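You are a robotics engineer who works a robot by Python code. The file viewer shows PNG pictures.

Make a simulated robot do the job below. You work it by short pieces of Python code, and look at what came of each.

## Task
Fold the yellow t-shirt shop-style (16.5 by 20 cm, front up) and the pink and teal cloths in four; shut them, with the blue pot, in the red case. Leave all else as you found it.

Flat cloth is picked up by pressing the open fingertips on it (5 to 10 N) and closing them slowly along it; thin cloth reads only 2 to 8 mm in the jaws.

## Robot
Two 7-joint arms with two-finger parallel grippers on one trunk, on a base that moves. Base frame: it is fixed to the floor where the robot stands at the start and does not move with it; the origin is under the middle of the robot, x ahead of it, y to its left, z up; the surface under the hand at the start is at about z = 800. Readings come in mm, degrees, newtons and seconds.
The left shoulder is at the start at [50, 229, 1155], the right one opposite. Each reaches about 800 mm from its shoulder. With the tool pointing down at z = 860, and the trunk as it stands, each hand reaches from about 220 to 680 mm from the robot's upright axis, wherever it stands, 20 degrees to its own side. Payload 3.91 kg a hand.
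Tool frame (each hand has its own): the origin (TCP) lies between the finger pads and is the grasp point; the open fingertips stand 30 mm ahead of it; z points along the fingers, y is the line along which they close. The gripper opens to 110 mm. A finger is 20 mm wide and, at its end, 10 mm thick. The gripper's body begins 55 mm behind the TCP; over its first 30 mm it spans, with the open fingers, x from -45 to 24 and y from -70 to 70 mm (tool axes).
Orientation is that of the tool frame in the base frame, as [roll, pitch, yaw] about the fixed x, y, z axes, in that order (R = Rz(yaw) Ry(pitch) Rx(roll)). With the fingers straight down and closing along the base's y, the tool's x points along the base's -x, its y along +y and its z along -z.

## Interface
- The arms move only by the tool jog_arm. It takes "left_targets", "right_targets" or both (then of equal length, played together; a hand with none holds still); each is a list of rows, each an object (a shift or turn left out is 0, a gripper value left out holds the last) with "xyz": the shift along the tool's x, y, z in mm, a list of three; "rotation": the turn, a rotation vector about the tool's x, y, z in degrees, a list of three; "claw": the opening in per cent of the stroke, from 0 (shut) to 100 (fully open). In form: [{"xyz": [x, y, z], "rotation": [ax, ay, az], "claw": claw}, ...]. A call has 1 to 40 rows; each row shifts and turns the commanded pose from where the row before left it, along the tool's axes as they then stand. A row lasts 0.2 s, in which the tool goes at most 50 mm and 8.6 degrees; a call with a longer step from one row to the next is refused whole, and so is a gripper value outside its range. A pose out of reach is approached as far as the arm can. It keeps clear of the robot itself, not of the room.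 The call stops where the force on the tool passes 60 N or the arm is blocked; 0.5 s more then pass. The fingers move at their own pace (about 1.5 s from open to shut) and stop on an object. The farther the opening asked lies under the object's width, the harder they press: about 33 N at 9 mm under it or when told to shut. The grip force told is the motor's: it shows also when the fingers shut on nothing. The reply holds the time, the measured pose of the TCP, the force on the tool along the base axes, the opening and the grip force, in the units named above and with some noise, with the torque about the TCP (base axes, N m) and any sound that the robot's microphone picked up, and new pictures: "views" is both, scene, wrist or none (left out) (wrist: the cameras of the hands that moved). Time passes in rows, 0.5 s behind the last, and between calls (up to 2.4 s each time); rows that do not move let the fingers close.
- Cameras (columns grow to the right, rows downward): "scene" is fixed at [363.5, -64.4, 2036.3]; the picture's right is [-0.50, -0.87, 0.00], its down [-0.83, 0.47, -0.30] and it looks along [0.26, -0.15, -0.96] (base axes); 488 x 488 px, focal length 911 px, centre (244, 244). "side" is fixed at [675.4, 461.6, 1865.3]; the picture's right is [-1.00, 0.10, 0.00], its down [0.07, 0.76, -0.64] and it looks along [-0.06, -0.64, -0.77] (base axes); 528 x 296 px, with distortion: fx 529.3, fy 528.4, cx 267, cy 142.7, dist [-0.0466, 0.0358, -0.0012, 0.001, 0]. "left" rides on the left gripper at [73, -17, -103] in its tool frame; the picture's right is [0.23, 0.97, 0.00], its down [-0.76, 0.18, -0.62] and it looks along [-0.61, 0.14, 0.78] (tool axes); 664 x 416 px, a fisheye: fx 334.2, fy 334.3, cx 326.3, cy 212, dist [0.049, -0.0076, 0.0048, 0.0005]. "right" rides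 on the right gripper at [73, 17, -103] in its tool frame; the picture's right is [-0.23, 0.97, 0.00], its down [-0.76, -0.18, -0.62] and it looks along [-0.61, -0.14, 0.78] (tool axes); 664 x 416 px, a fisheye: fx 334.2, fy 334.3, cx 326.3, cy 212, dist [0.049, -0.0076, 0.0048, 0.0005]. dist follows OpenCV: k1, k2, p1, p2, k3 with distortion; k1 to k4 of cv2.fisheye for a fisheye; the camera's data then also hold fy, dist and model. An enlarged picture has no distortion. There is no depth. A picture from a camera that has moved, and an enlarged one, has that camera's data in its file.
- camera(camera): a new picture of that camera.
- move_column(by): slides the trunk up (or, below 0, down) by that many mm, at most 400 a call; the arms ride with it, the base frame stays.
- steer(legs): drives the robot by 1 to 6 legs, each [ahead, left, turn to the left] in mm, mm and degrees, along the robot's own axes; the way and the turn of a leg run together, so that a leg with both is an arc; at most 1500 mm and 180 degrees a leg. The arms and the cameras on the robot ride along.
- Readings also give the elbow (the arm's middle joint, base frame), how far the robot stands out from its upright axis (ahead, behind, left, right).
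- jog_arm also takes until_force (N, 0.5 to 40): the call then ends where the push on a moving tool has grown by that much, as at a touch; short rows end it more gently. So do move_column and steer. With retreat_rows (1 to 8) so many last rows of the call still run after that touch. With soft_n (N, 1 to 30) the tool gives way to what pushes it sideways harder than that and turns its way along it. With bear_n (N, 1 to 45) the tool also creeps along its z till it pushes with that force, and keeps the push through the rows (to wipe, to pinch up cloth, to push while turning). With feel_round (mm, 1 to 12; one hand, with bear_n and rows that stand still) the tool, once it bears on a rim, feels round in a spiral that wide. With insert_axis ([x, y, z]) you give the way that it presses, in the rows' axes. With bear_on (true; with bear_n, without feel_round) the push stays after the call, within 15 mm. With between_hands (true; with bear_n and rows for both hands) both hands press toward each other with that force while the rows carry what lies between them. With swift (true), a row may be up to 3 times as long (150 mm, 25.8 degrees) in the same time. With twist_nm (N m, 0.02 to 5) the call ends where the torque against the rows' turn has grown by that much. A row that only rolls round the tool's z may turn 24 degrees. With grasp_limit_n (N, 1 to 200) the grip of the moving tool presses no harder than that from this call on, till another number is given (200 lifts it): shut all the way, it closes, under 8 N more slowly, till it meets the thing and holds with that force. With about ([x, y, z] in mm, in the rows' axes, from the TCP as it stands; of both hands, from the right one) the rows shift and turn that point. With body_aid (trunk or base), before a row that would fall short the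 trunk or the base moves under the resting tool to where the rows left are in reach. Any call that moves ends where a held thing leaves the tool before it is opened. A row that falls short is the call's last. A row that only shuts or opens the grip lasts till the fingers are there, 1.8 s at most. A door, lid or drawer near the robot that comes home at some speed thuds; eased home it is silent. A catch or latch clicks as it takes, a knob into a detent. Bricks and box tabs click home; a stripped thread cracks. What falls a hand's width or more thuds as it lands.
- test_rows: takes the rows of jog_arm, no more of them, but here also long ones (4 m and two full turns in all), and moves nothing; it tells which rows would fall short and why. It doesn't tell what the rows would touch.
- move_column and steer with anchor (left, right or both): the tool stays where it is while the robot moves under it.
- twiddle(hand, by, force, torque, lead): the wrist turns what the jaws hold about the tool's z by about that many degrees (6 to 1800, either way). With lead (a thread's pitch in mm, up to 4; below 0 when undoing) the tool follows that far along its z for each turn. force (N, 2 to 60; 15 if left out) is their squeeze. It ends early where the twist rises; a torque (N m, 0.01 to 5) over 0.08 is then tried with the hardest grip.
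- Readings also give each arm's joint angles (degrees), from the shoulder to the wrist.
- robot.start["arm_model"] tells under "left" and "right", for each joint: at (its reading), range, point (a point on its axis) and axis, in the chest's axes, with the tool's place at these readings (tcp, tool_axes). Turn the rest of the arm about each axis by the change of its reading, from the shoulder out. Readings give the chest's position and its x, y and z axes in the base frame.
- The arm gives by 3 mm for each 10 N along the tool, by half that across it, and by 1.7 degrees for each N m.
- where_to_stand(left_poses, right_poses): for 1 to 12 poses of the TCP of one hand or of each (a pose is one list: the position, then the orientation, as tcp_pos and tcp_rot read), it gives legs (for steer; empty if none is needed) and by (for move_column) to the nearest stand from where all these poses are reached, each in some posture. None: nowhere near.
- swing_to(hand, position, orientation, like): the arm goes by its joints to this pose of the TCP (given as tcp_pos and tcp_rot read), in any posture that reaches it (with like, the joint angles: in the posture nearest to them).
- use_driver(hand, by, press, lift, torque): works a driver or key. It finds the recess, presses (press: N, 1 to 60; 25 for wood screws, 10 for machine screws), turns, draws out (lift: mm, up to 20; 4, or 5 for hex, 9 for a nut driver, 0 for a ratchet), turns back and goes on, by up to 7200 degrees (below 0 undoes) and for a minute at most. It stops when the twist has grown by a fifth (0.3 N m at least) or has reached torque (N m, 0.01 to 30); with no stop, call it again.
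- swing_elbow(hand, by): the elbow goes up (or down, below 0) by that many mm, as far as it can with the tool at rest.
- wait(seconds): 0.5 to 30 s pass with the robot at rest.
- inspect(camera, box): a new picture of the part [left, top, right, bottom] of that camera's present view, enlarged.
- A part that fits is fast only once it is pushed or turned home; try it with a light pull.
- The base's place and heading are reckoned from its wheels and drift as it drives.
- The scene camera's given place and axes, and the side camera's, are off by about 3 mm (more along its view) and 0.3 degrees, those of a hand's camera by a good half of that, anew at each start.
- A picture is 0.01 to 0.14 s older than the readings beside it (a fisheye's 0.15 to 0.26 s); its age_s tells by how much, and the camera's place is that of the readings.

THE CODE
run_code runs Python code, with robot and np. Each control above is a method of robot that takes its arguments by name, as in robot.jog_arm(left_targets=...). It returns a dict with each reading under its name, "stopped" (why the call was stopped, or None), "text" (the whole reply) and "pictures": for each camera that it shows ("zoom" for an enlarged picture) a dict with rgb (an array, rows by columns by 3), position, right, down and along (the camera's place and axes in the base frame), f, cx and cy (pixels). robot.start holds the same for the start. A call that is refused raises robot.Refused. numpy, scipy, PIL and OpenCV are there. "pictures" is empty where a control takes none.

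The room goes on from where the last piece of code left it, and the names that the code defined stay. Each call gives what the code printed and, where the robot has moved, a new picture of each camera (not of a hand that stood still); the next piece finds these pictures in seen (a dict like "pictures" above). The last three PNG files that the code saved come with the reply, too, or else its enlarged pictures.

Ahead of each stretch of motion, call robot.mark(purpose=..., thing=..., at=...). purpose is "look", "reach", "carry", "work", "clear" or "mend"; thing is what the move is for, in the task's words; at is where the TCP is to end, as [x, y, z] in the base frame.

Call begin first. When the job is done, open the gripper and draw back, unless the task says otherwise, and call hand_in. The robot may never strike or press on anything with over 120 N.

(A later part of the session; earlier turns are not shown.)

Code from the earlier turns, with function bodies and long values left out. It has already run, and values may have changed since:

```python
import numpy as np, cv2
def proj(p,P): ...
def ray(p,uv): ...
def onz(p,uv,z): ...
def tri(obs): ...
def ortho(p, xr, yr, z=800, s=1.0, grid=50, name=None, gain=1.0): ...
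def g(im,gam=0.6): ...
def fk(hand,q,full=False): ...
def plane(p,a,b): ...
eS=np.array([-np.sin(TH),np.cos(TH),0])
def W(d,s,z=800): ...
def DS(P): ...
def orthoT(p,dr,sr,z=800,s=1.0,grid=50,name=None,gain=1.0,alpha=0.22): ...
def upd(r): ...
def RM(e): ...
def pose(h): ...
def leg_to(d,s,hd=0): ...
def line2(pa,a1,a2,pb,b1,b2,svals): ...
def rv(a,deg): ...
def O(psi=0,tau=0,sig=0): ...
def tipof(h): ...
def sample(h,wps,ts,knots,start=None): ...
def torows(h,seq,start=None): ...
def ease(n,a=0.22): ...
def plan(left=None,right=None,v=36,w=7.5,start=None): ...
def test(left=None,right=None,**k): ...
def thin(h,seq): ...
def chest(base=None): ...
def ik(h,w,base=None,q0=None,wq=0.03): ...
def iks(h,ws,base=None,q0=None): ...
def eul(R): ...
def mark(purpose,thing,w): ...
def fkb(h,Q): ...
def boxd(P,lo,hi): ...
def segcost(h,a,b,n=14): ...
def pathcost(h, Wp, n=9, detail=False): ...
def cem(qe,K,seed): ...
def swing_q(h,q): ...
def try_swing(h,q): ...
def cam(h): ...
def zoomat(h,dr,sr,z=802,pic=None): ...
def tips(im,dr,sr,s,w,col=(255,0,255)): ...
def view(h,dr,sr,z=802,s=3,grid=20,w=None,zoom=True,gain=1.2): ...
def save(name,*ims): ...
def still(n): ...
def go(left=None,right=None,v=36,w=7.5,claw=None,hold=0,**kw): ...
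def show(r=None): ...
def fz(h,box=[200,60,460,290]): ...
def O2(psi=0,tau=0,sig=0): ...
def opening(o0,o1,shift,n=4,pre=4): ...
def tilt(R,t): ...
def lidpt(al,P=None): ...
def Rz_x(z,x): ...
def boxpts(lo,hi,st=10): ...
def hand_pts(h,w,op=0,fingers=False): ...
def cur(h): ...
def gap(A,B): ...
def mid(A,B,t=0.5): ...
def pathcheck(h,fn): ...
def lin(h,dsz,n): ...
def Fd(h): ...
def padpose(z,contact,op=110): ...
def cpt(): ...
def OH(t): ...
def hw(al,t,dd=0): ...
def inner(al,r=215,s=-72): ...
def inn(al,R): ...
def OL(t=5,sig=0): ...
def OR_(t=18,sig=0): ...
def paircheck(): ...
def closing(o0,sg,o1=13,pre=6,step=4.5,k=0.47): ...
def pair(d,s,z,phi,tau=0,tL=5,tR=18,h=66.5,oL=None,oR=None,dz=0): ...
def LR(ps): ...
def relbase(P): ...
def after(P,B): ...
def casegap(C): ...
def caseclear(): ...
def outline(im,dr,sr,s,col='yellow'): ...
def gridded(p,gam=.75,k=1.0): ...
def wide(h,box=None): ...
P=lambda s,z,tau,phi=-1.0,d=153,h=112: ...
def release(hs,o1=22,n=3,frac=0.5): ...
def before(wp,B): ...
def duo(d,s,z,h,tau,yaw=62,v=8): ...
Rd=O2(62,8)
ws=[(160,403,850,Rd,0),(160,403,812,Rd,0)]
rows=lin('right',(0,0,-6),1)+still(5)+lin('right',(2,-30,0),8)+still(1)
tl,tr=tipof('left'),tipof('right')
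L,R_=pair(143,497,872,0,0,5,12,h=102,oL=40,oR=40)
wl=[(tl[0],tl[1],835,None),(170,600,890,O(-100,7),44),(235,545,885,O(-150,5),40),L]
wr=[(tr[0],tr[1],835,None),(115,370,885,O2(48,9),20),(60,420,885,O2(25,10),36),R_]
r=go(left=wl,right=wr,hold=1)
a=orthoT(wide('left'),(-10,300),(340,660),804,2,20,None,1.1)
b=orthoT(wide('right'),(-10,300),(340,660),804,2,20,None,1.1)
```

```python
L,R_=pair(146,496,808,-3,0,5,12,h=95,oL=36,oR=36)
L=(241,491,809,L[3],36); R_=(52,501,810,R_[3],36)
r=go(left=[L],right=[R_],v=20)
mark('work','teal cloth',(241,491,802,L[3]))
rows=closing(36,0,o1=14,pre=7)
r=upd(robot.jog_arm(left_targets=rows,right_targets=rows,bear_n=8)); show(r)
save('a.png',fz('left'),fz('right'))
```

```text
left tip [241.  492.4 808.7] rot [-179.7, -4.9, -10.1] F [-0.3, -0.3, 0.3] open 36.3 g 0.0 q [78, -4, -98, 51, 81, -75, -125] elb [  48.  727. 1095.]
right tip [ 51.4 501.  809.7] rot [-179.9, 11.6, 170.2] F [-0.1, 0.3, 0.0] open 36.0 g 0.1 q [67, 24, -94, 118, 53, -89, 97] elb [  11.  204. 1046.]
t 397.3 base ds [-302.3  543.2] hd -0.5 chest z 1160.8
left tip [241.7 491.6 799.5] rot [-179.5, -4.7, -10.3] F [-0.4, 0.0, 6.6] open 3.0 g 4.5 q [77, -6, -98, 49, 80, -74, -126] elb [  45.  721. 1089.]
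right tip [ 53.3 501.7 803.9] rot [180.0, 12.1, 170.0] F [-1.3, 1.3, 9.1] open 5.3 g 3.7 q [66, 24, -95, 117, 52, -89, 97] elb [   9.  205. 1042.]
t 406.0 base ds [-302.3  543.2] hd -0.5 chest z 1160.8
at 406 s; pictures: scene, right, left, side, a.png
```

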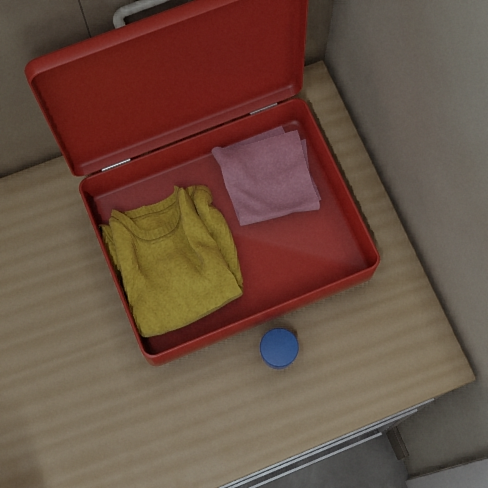

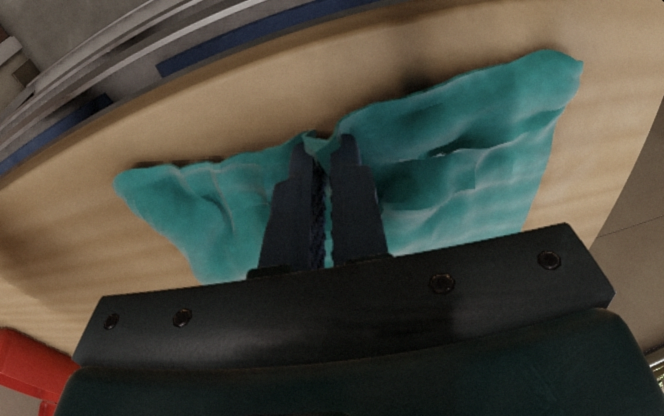

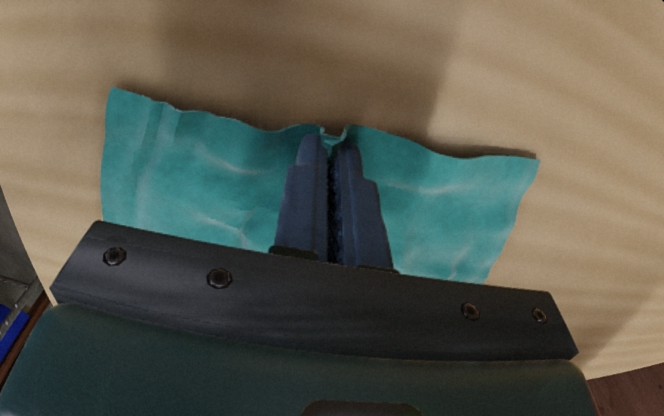

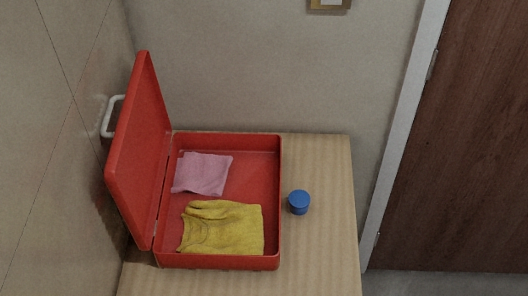

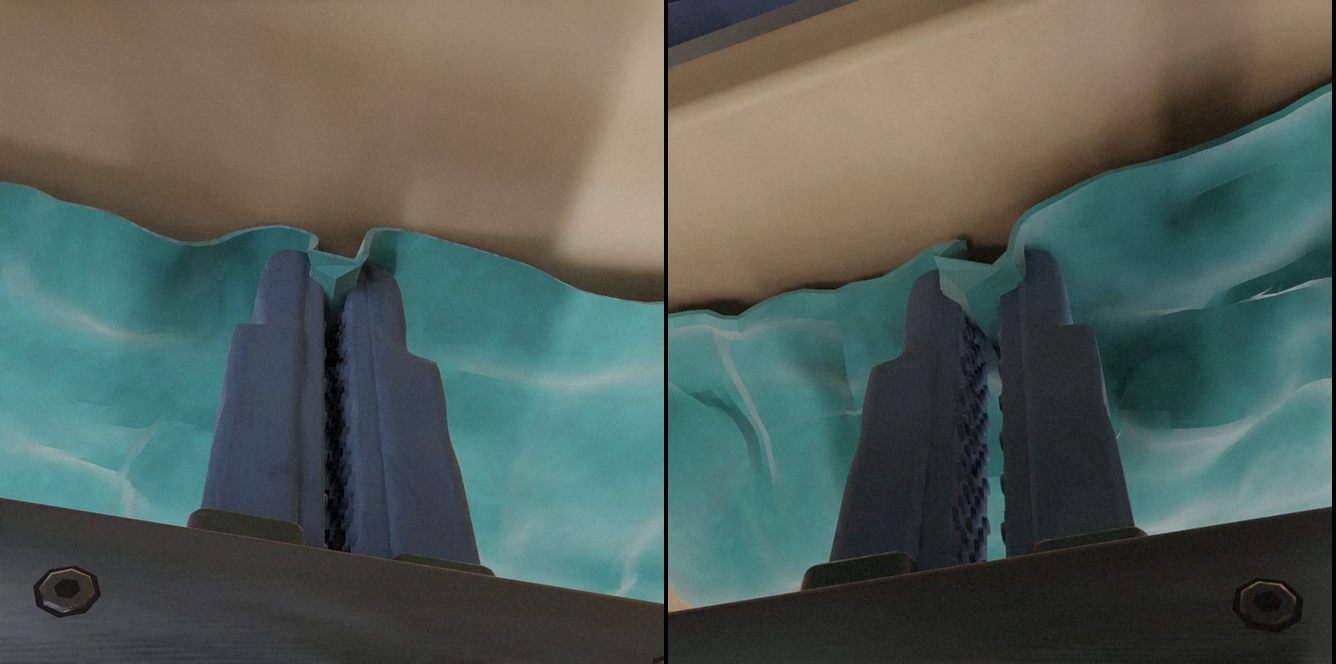

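```python
P=lambda s,z,tau,h=99,phi=-2,d=148: pair(d,s,z,phi,tau,5,12,h=h)
seq=[P(496,828,0,95,-3),P(488,880,6,97),P(460,924,18),P(425,924,27)]
r=test(**LR(seq+[P(445,900,31),P(485,855,35),P(522,822,38),P(545,811,38)]))
assert 'every row' in r['text']
r=go(**LR(seq),v=20,hold=3)
save('a.png',fz('left',[170,20,450,250]),fz('right',[210,0,490,230]))
```

```text
13 rows: every row is in reach
left tip [247.  422.4 919.5] rot [152.7, -4.4, -6.5] F [0.1, -0.2, 0.0] open 2.6 g 3.6 q [80, 3, -82, 61, 90, -66, -125] elb [  54.  766. 1112.]
right tip [ 49.6 427.1 920.7] rot [-152.6, 10.1, 176.4] F [-0.6, 0.8, 0.1] open 2.3 g 32.3 q [98, 17, -107, 120, 84, -102, 100] elb [  44.  239. 1196.]
t 408.9 base ds [-302.3  543.2] hd -0.5 chest z 1161.9
at 409 s; pictures: scene, right, left, side, a.png
```

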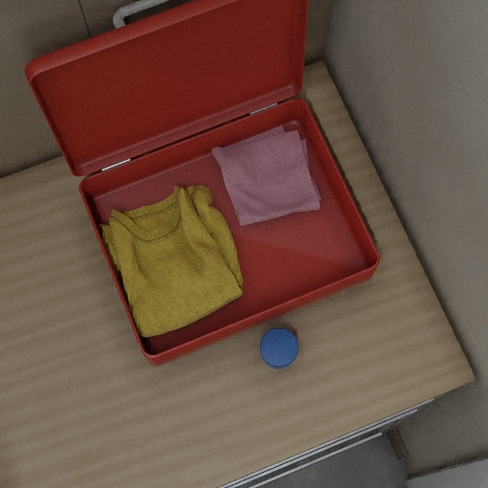

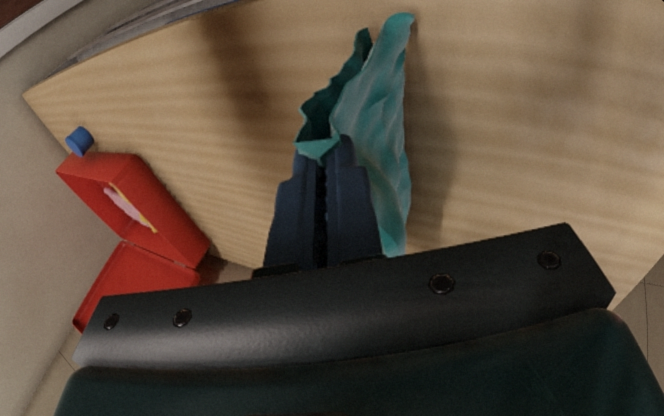

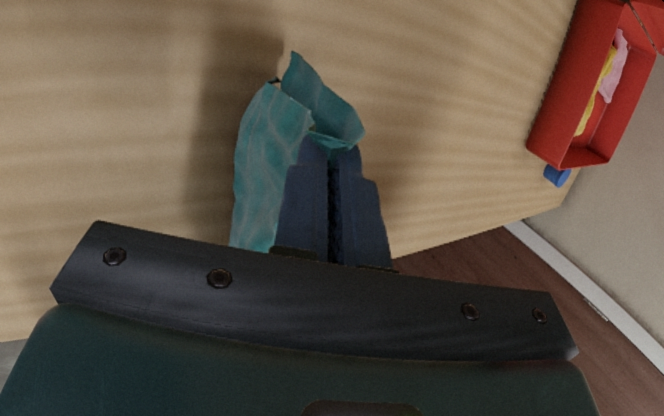

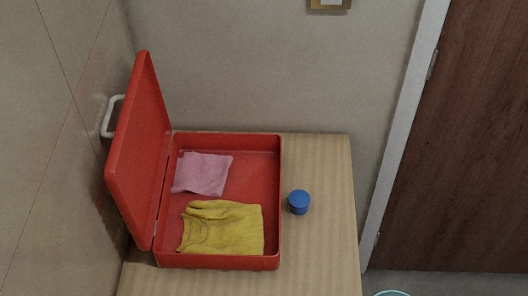

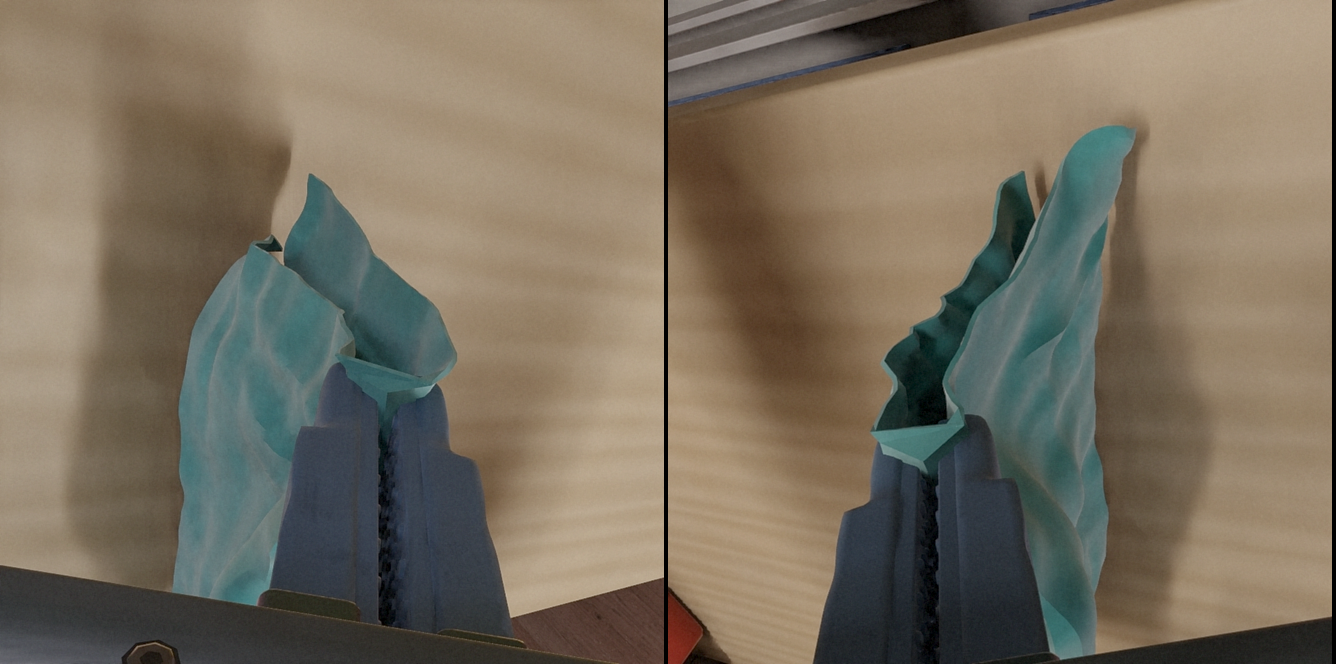

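```python
seq=[P(445,902,31,100.5),P(485,857,35,101.5),P(525,822,38,101),P(550,811,38,100.5)]
r=go(**LR(seq),v=15,hold=1)
a=orthoT(wide('left'),(-10,300),(360,640),804,2,20,None,1.1); b=orthoT(wide('right'),(-10,300),(360,640),804,2,20,None,1.1)
save('a.png',a,b); save('b.png',fz('left',[200,20,500,240]),fz('right',[160,20,460,240]))
```

```text
left tip [249.  547.1 811.4] rot [142.0, -4.2, -5.9] F [0.3, -0.7, 0.1] open 2.6 g 3.7 q [63, 24, -78, 69, 95, -54, -147] elb [  10.  878. 1033.]
right tip [ 48.3 552.9 810.2] rot [-141.4, 9.7, 178.4] F [-0.8, 0.2, 0.3] open 2.3 g 33.1 q [85, -18, -120, 81, 85, -100, 99] elb [  34.  425. 1126.]
t 412.9 base ds [-302.3  543.2] hd -0.5 chest z 1160.3
at 413 s; pictures: scene, right, left, side, a.png, b.png
```

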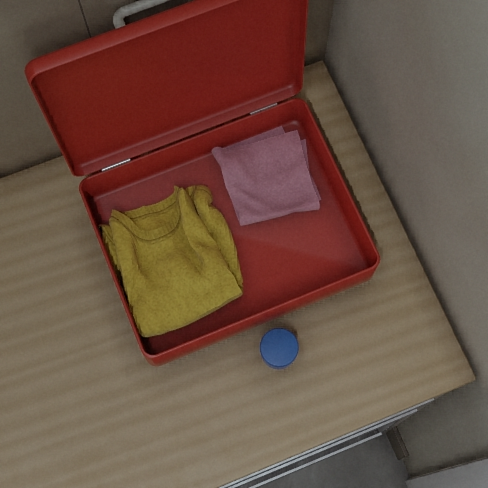

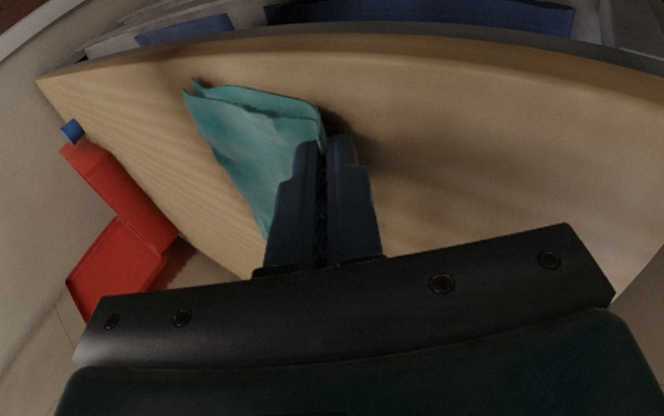

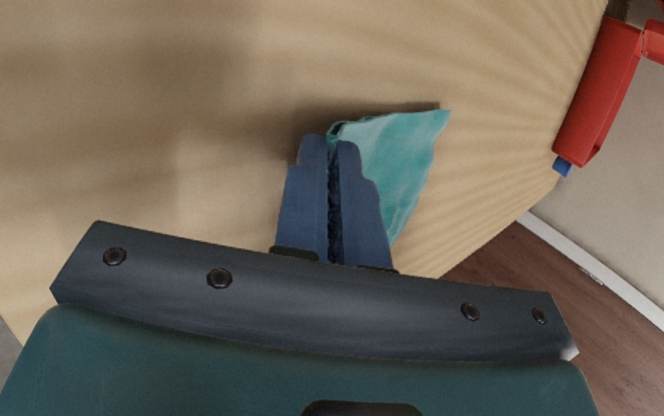

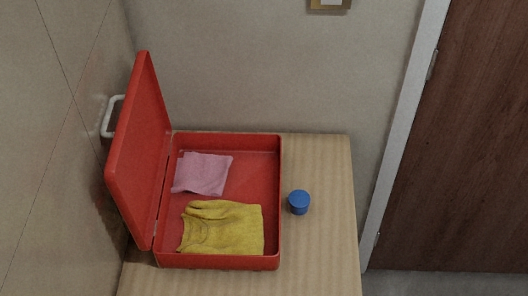

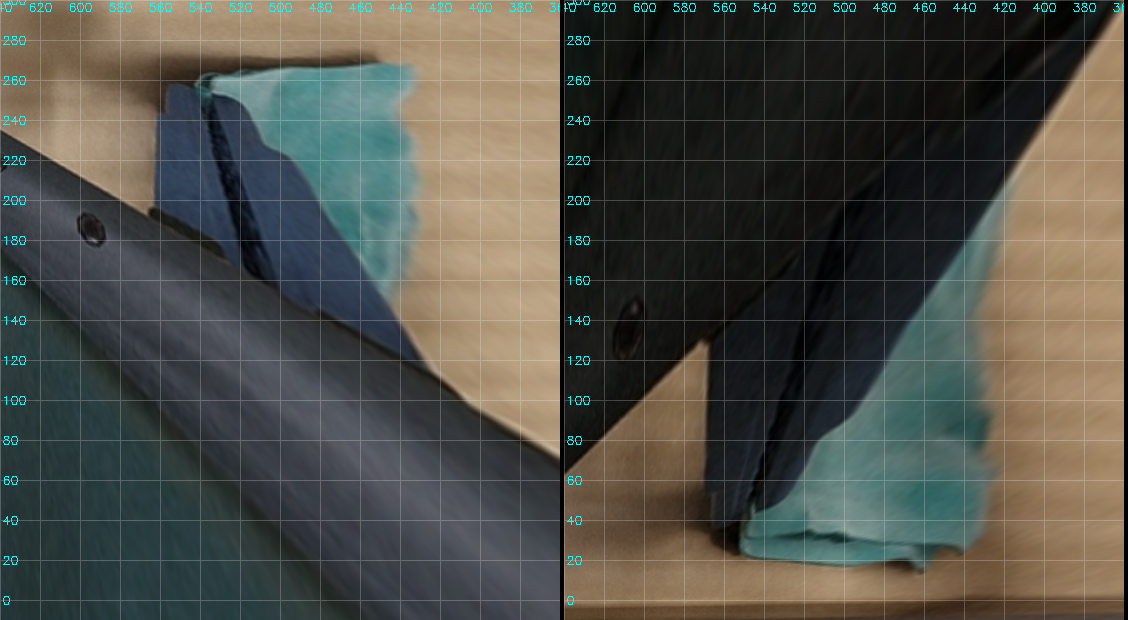

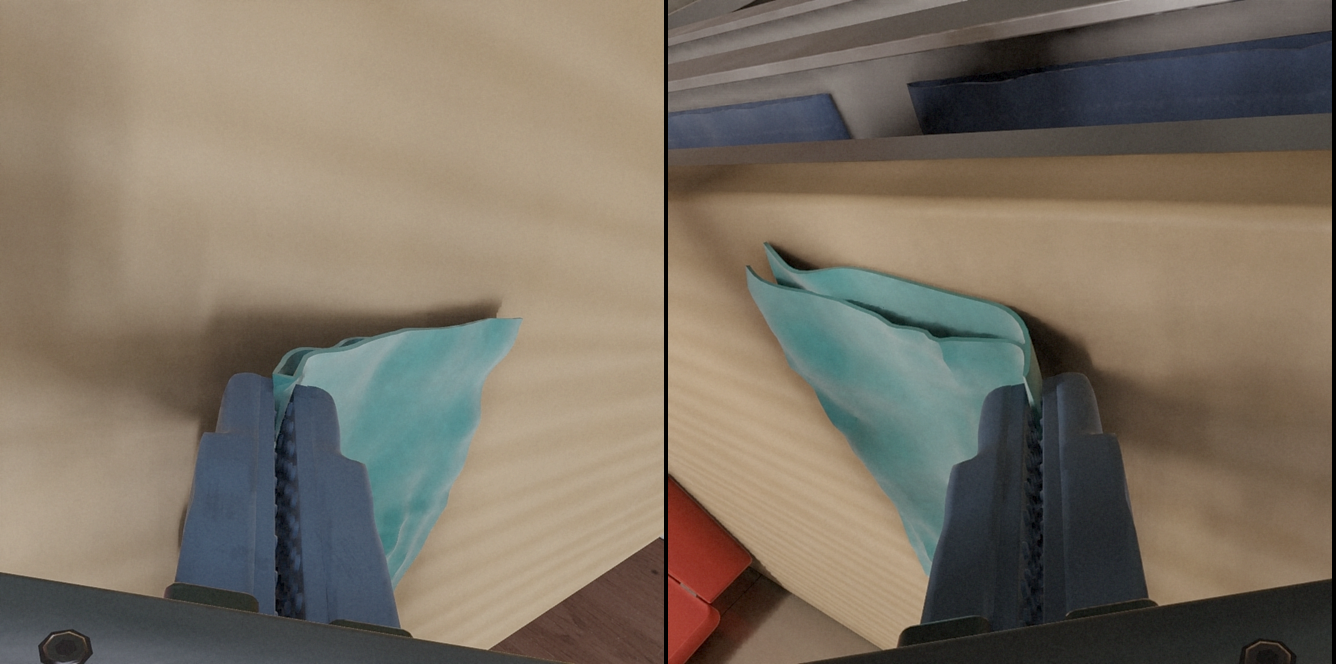

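```python
tl,tr=tipof('left'),tipof('right')
def hover2(h,tL,tR,z=872,d=146,s=490):
    L,R_=pair(d,s,z,90,0,tL,tR,h=h,oL=52,oR=52)
    wl=[(tl[0]+2,tl[1]+14,850,None),(215,590,895,mid(pose('left')[1],L[3],.5),40),L]
    wr=[(tr[0]-2,tr[1]+14,850,None),(55,470,895,mid(pose('right')[1],R_[3],.4),40),R_]
    return wl,wr
for h,tL,tR in [(44,19,19),(44,16,16),(44,22,22),(40,20,20)]:
    wl,wr=hover2(h,tL,tR); print(h,tL,tR,end=' '); r=test(left=wl,right=wr); pc=paircheck(); print(pc.min(0),pc[-1])
```

```text
44 19 19 21 rows: every row is in reach
[  3. 349. 437.   5. 748.] [  3. 349. 437.  69. 748.]
44 16 16 20 rows: every row is in reach
[  2. 357. 444.   5. 754.] [  3. 357. 444.  69. 754.]
44 22 22 21 rows: every row is in reach
[  1. 341. 429.   5. 741.] [  2. 341. 429.  68. 741.]
40 20 20 21 rows: every row is in reach
[  2. 350. 437.   5. 750.] [  5. 350. 437.  69. 750.]
at 413 s; pictures: scene, side
```

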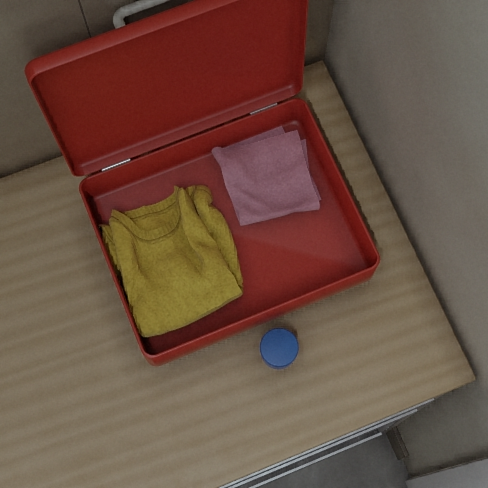

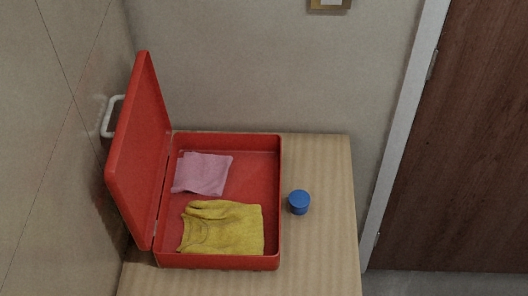

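```python
L,R_=pair(146,490,872,90,0,19,19,h=44,oL=52,oR=52)
A=hand_pts('left',L,52,True); Bp=hand_pts('right',R_,52,True)
from scipy.spatial import cKDTree
dd,ii=cKDTree(Bp).query(A); k=dd.argmin(); print(A[k],Bp[ii[k]],dd[k]); print(L[3][:,2]@eS,R_[3][:,2]@eS)
```

```text
[128.         444.76244889 986.80165274] [128.         444.9254578  984.16084593] 2.645833052703972
0.32556815445715664 0.32556815445715664
at 413 s; pictures: none, as the robot has not moved
```

```python
for h,tL,tR in [(44,-19,19),(44,-14,14),(44,-11,11)]:
    wl,wr=hover2(h,tL,tR); print(h,tL,tR,end=' '); r=test(left=wl,right=wr); pc=paircheck(); print(pc.min(0),pc[-1])
def lay2(s,lean,V=13,h=44):
    return [pair(d,s,z,90,tau,-(V+lean),V-lean,h=h) for d,z,tau in [(300,1000,22),(318,925,28),(300,902,24),(262,860,14),(228,824,5)]]
wl,wr=hover2(44,-14,14)
for B in [(-311,70,-14),(-311,90,-12),(-311,50,-16)]:
  for s,lean in [(-255,8)]:
    sq=lay2(s,lean); a=LR(sq)
    print(B,s,lean)
    iks('left',a['left'],base=B,q0=np.array([85,0,-90,55,85,-70,-30]))
    iks('right',a['right'],base=B,q0=np.array([85,40,-95,60,85,-55,-75]))
for L,R_ in sq:
    A=hand_pts('left',L,20,True); Bp=hand_pts('right',R_,20,True)
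    print(round(gap(A,Bp)),np.round(casegap(A)),np.round(casegap(Bp)),round(Bp[:,1].min()))
```

```text
44 -19 19 20 rows: every row is in reach
[ 62. 349. 437.   5. 748.] [ 62. 349. 437.  69. 748.]
44 -14 14 20 rows: every row is in reach
[ 43. 361. 448.   5. 759.] [ 43. 361. 448.  70. 759.]
44 -11 11 20 rows: every row is in reach
[ 32. 368. 453.   5. 766.] [ 32. 368. 453.  70. 766.]
(-311, 70, -14) -255 8
left [ 300. -211. 1000.] err 0.0 [93, -14, -88, 33, 82, -64, -32] elb [  58.  119. 1175.]
left [ 318. -211.  925.] err 0.0 [85, -14, -94, 32, 75, -53, -29] elb [  56.  118. 1135.]
left [ 300. -211.  902.] err 0.0 [83, -13, -94, 34, 76, -54, -29] elb [  57.  120. 1125.]
left [ 262. -211.  860.] err 0.0 [79, -14, -91, 33, 81, -57, -31] elb [  52.  119. 1104.]
left [ 228. -211.  824.] err 0.0 [75, -16, -89, 29, 86, -60, -34] elb [  43.  111. 1085.]
right [ 300. -299. 1000.] err 0.0 [95, 29, -91, 55, 93, -71, -79] elb [ -79. -362. 1183.]
right [ 318. -299.  925.] err 0.0 [87, 30, -92, 57, 88, -57, -78] elb [ -81. -365. 1144.]
right [ 300. -299.  902.] err 0.0 [85, 31, -93, 58, 89, -59, -78] elb [ -84. -367. 1137.]
right [ 262. -299.  860.] err 0.0 [83, 30, -95, 57, 91, -65, -78] elb [ -83. -365. 1125.]
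right [ 228. -299.  824.] err 0.0 [81, 29, -96, 54, 94, -71, -79] elb [ -81. -359. 1112.]
(-311, 90, -12) -255 8
left [ 300. -211. 1000.] err 10.5 [93, -20, -90, 26, 85, -60, -35] elb [  37.  122. 1175.]
left [ 318. -211.  925.] err 11.6 [84, -20, -90, 25, 72, -51, -33] elb [  36.  123. 1128.]
left [ 300. -211.  902.] err 10.4 [82, -20, -90, 26, 74, -52, -33] elb [  35.  123. 1119.]
left [ 262. -211.  860.] err 11.2 [78, -20, -90, 26, 81, -54, -34] elb [  32.  124. 1102.]
left [ 228. -211.  824.] err 13.9 [75, -20, -90, 26, 86, -56, -35] elb [  28.  124. 1086.]
right [ 300. -299. 1000.] err 0.0 [95, 34, -91, 56, 93, -71, -81] elb [ -80. -353. 1182.]
right [ 318. -299.  925.] err 0.0 [87, 34, -92, 57, 89, -57, -80] elb [ -82. -355. 1143.]
right [ 300. -299.  902.] err 0.0 [85, 35, -93, 59, 90, -59, -80] elb [ -85. -358. 1137.]
right [ 262. -299.  860.] err 0.0 [83, 35, -95, 58, 92, -65, -80] elb [ -85. -356. 1126.]
right [ 228. -299.  824.] err 0.0 [80, 33, -96, 55, 94, -71, -81] elb [ -82. -350. 1113.]
(-311, 50, -16) -255 8
left [ 300. -211. 1000.] err 0.0 [93, -3, -89, 47, 80, -65, -25] elb [  86.  135. 1176.]
left [ 318. -211.  925.] err 0.0 [86, -4, -94, 47, 71, -54, -22] elb [  85.  134. 1136.]
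left [ 300. -211.  902.] err 0.0 [84, -3, -94, 48, 73, -55, -21] elb [  84.  136. 1126.]
left [ 262. -211.  860.] err 0.0 [80, -4, -92, 47, 79, -57, -23] elb [  80.  134. 1104.]
left [ 228. -211.  824.] err 0.0 [75, -5, -90, 44, 84, -59, -26] elb [  73.  130. 1083.]
right [ 300. -299. 1000.] err 0.0 [95, 24, -91, 54, 93, -71, -77] elb [ -78. -369. 1184.]
right [ 318. -299.  925.] err 0.0 [87, 25, -93, 55, 88, -57, -76] elb [ -80. -372. 1144.]
right [ 300. -299.  902.] err 0.0 [86, 26, -93, 56, 88, -59, -76] elb [ -82. -375. 1137.]
right [ 262. -299.  860.] err 0.0 [83, 25, -95, 56, 91, -65, -77] elb [ -82. -373. 1125.]
right [ 228. -299.  824.] err 0.0 [81, 24, -96, 53, 93, -71, -78] elb [ -80. -367. 1111.]
41 [152. 182. 193. 193. 120.] [153. 184. 278. 133. 125.] -413
41 [ 97. 123. 113. 156. 112.] [104. 125. 255.  73. 114.] -413
41 [ 75. 129.  96. 151. 123.] [ 84. 131. 250.  63. 128.] -413
41 [ 41. 157.  68. 149. 146.] [ 51. 162. 237.  58. 149.] -413
41 [ 11. 164.  46. 149. 167.] [ 15. 167. 228.  49. 168.] -413
at 413 s; pictures: scene, side
```

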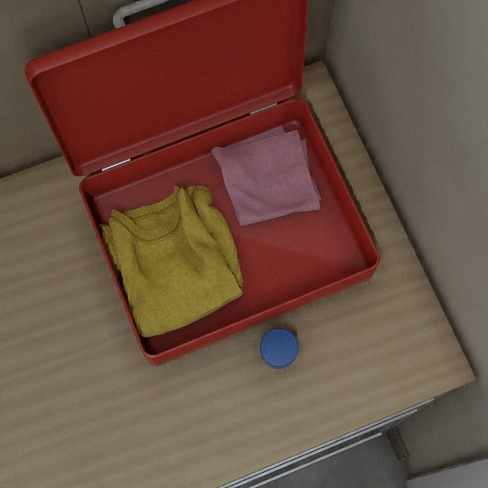

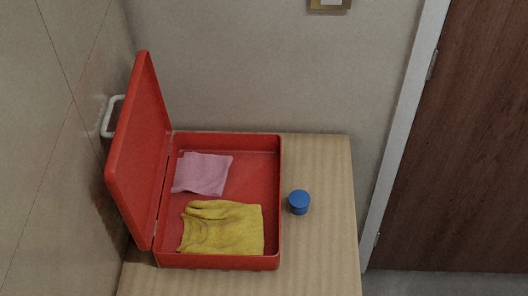

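```python
mark('clear','teal cloth',wl[0])
release(['left','right'],o1=26)
tl,tr=tipof('left'),tipof('right')
wl,wr=hover2(44,-13,13,z=880)
r=test(left=wl,right=wr); print(paircheck().min(0))
assert 'every row' in r['text']
mark('reach','teal cloth',wl[-1])
r=go(left=wl,right=wr,hold=1)
a=orthoT(wide('left'),(-10,300),(390,600),806,2.6,20,None,1.1); b=orthoT(wide('right'),(-10,300),(390,600),806,2.6,20,None,1.1)
save('a.png',a,b)
```

```text
19 rows: every row is in reach
[ 40. 366. 450.   5. 761.]
left tip [145.9 534.5 880. ] rot [-179.9, 13.0, 83.1] F [0.1, -0.3, 0.3] open 52.1 g 0.0 q [77, 21, -86, 94, 82, -78, -18] elb [  37.  864. 1097.]
right tip [146.  446.2 880.6] rot [-179.9, 13.0, -96.7] F [-0.5, 0.4, -0.1] open 51.5 g 0.1 q [95, 36, -108, 102, 97, -63, -28] elb [   4.  145. 1176.]
t 418.3 base ds [-302.3  543.2] hd -0.5 chest z 1160.7
at 418 s; pictures: scene, right, left, side, a.png
```

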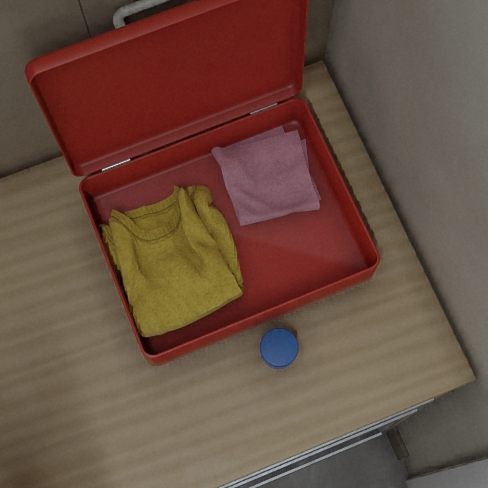

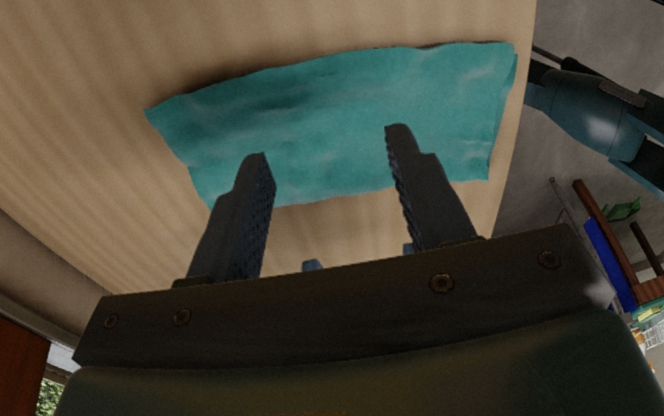

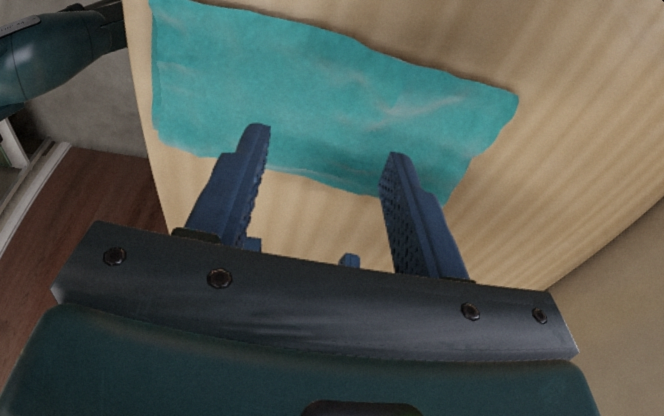

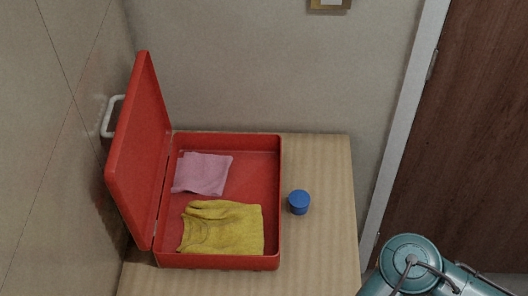

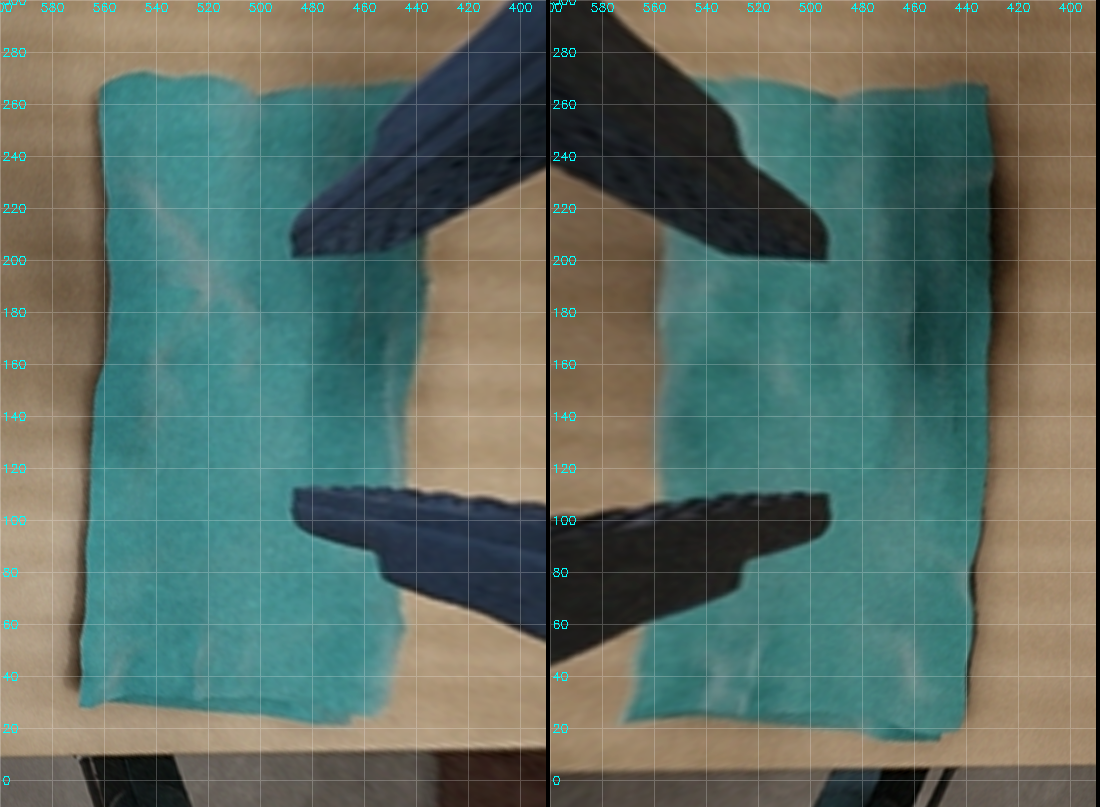

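```python
L,R_=pair(147,497,816,88,0,-13,13,h=45.5,oL=56,oR=56)
L=(151,543,816,L[3],56); R_=(144,451,816,R_[3],56)
print(gap(hand_pts('left',L,56,True),hand_pts('right',R_,56,True)))
r=go(left=[L],right=[R_],v=20)
mark('work','teal cloth',(151,543,803,L[3]))
cl=closing(56,0,o1=18,pre=5,step=4.2)
r=upd(robot.jog_arm(left_targets=lin('left',(0,0,-8),2)+cl,right_targets=lin('right',(0,0,-8),2)+cl,bear_n=8)); show(r)
save('a.png',fz('left',[170,20,490,260]),fz('right',[170,20,490,260]))
```

```text
43.951348876167685
left tip [151.2 543.2 815.8] rot [180.0, 13.1, 80.6] F [-0.1, -0.2, 0.2] open 56.1 g 0.0 q [72, 21, -90, 89, 79, -72, -24] elb [  30.  864. 1069.]
right tip [143.7 450.8 815.4] rot [180.0, 13.0, -99.0] F [-0.2, 0.3, -0.4] open 55.4 g 0.0 q [87, 34, -111, 99, 90, -56, -25] elb [  10.  155. 1142.]
t 419.9 base ds [-302.3  543.2] hd -0.5 chest z 1160.8
left tip [151.6 539.5 801.4] rot [179.8, 13.3, 80.7] F [-0.5, 0.6, 9.0] open 3.6 g 33.0 q [70, 20, -90, 87, 77, -70, -25] elb [  29.  860. 1060.]
right tip [144.3 454.1 804.6] rot [-179.6, 12.8, -99.0] F [-1.1, 0.2, 7.9] open 3.6 g 33.1 q [86, 33, -111, 98, 88, -56, -24] elb [  13.  160. 1134.]
t 427.7 base ds [-302.3  543.2] hd -0.5 chest z 1160.9
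at 428 s; pictures: scene, right, left, side, a.png
```

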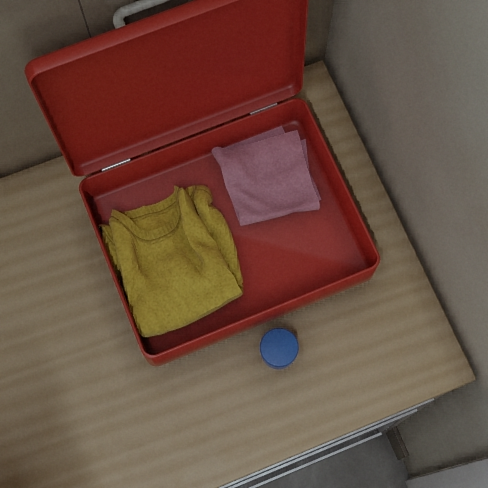

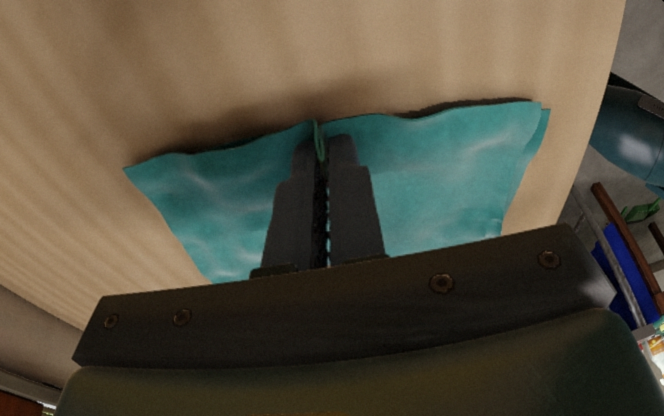

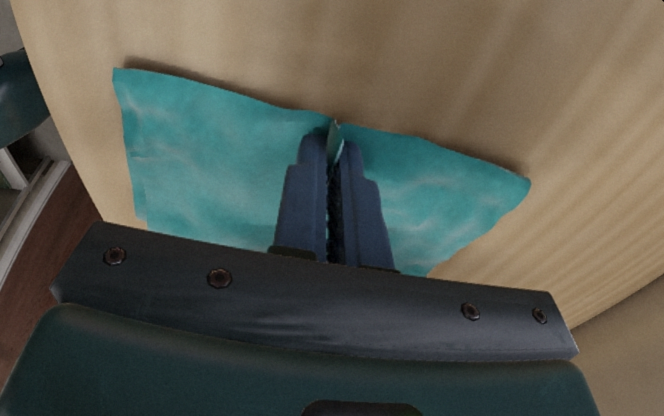

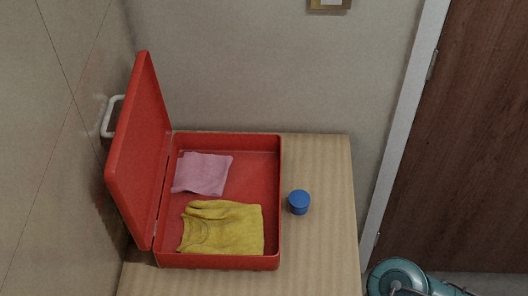

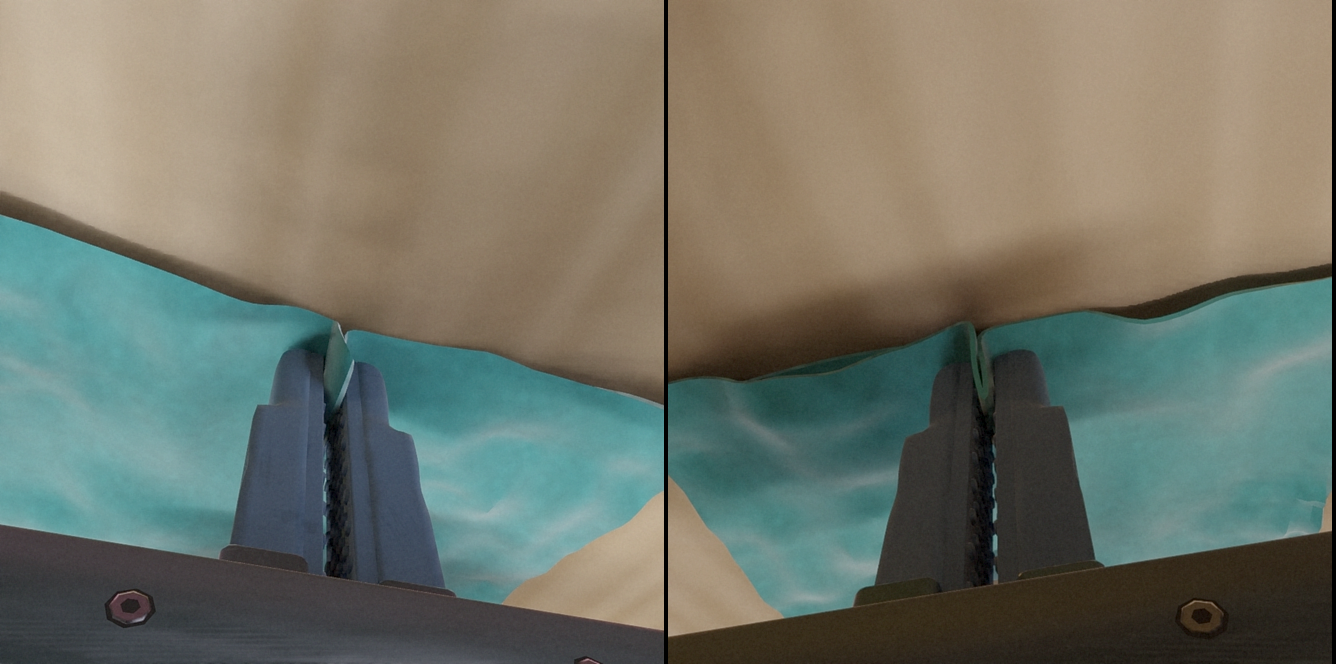

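```python
def duo2(d,s,z,tau,lean=0,V=13,h=43.2,dd=3.2,phi=90):
    L,R_=pair(d,s,z,phi,tau,-(V+lean),V-lean,h=h)
    return (L[0]+dd,L[1],L[2]-1.2,L[3]),(R_[0]-dd,R_[1],R_[2]+1.2,R_[3])
B=(-311,85,-15)
sqB=[duo2(d,-258,z,tau,ln) for d,z,tau,ln in [(285,1000,20,14),(322,918,27,14),(302,896,23,14),(264,858,13,13),(230,826,4,12)]]
a=LR(sqB)
iks('left',a['left'],base=B,q0=np.array([85,0,-90,55,85,-70,-30])); iks('right',a['right'],base=B,q0=np.array([85,40,-95,60,85,-55,-75]))
for L,R_ in sqB:
    A=hand_pts('left',L,20,True); Bp=hand_pts('right',R_,20,True)
    print(round(gap(A,Bp)),np.round(casegap(A)),np.round(casegap(Bp)),round(Bp[:,1].min()))
bb=lambda p:(before(p[0],B),before(p[1],B))
up=[duo2(148,497,840,0,phi=88),duo2(155,490,925,3,2,phi=90)]
r=test(**LR(up+[duo2(240,440,985,12,8,phi=97)]+[bb(p) for p in sqB]))
r=go(**LR(up),v=20,hold=2)
save('a.png',fz('left',[170,0,490,260]),fz('right',[170,0,490,260]))
```

```text
left [ 288. -215.  999.] err 0.0 [91, -10, -86, 38, 83, -60, -30] elb [  69.  144. 1168.]
left [ 325. -215.  917.] err 0.1 [83, -15, -91, 26, 80, -47, -38] elb [  52.  121. 1124.]
left [ 305. -215.  895.] err 0.0 [81, -14, -91, 29, 80, -48, -35] elb [  55.  128. 1114.]
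left [ 267. -215.  857.] err 0.1 [77, -15, -88, 27, 85, -53, -37] elb [  47.  121. 1098.]
left [ 233. -215.  825.] err 0.1 [74, -19, -85, 20, 89, -57, -42] elb [  32.  106. 1085.]
right [ 282. -301. 1001.] err 0.0 [97, 30, -94, 59, 89, -73, -75] elb [ -89. -352. 1192.]
right [ 319. -301.  919.] err 0.0 [88, 27, -95, 54, 84, -58, -75] elb [ -77. -340. 1147.]
right [ 299. -301.  897.] err 0.0 [86, 28, -96, 56, 85, -60, -75] elb [ -81. -345. 1141.]
right [ 261. -301.  859.] err 0.0 [84, 27, -97, 54, 88, -66, -77] elb [ -81. -343. 1129.]
right [ 227. -301.  827.] err 0.0 [82, 26, -97, 51, 91, -72, -80] elb [ -79. -338. 1116.]
40 [143. 188. 180. 191. 127.] [144. 198. 281. 135. 140.] -399
40 [ 93. 111.  93. 150. 100.] [102. 122. 248.  69. 114.] -399
40 [ 69. 122.  76. 146. 114.] [ 82. 131. 239.  60. 128.] -399
40 [ 36. 147.  54. 145. 138.] [ 50. 164. 229.  58. 149.] -401
40 [ 16. 156.  40. 145. 161.] [ 18. 168. 224.  56. 168.] -404
22 rows: every row is in reach
left tip [157.5 532.6 919.4] rot [177.2, 14.8, 82.3] F [-0.6, -4.1, -0.2] open 3.6 g 33.6 q [80, 22, -83, 95, 83, -79, -18] elb [  39.  869. 1114.]
right tip [152.  445.9 922.8] rot [-177.5, 11.4, -96.7] F [0.2, 4.1, -0.1] open 3.6 g 33.3 q [99, 37, -105, 104, 97, -67, -26] elb [   2.  143. 1196.]
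t 429.9 base ds [-302.3  543.2] hd -0.5 chest z 1160.8
at 430 s; pictures: scene, right, left, side, a.png
```

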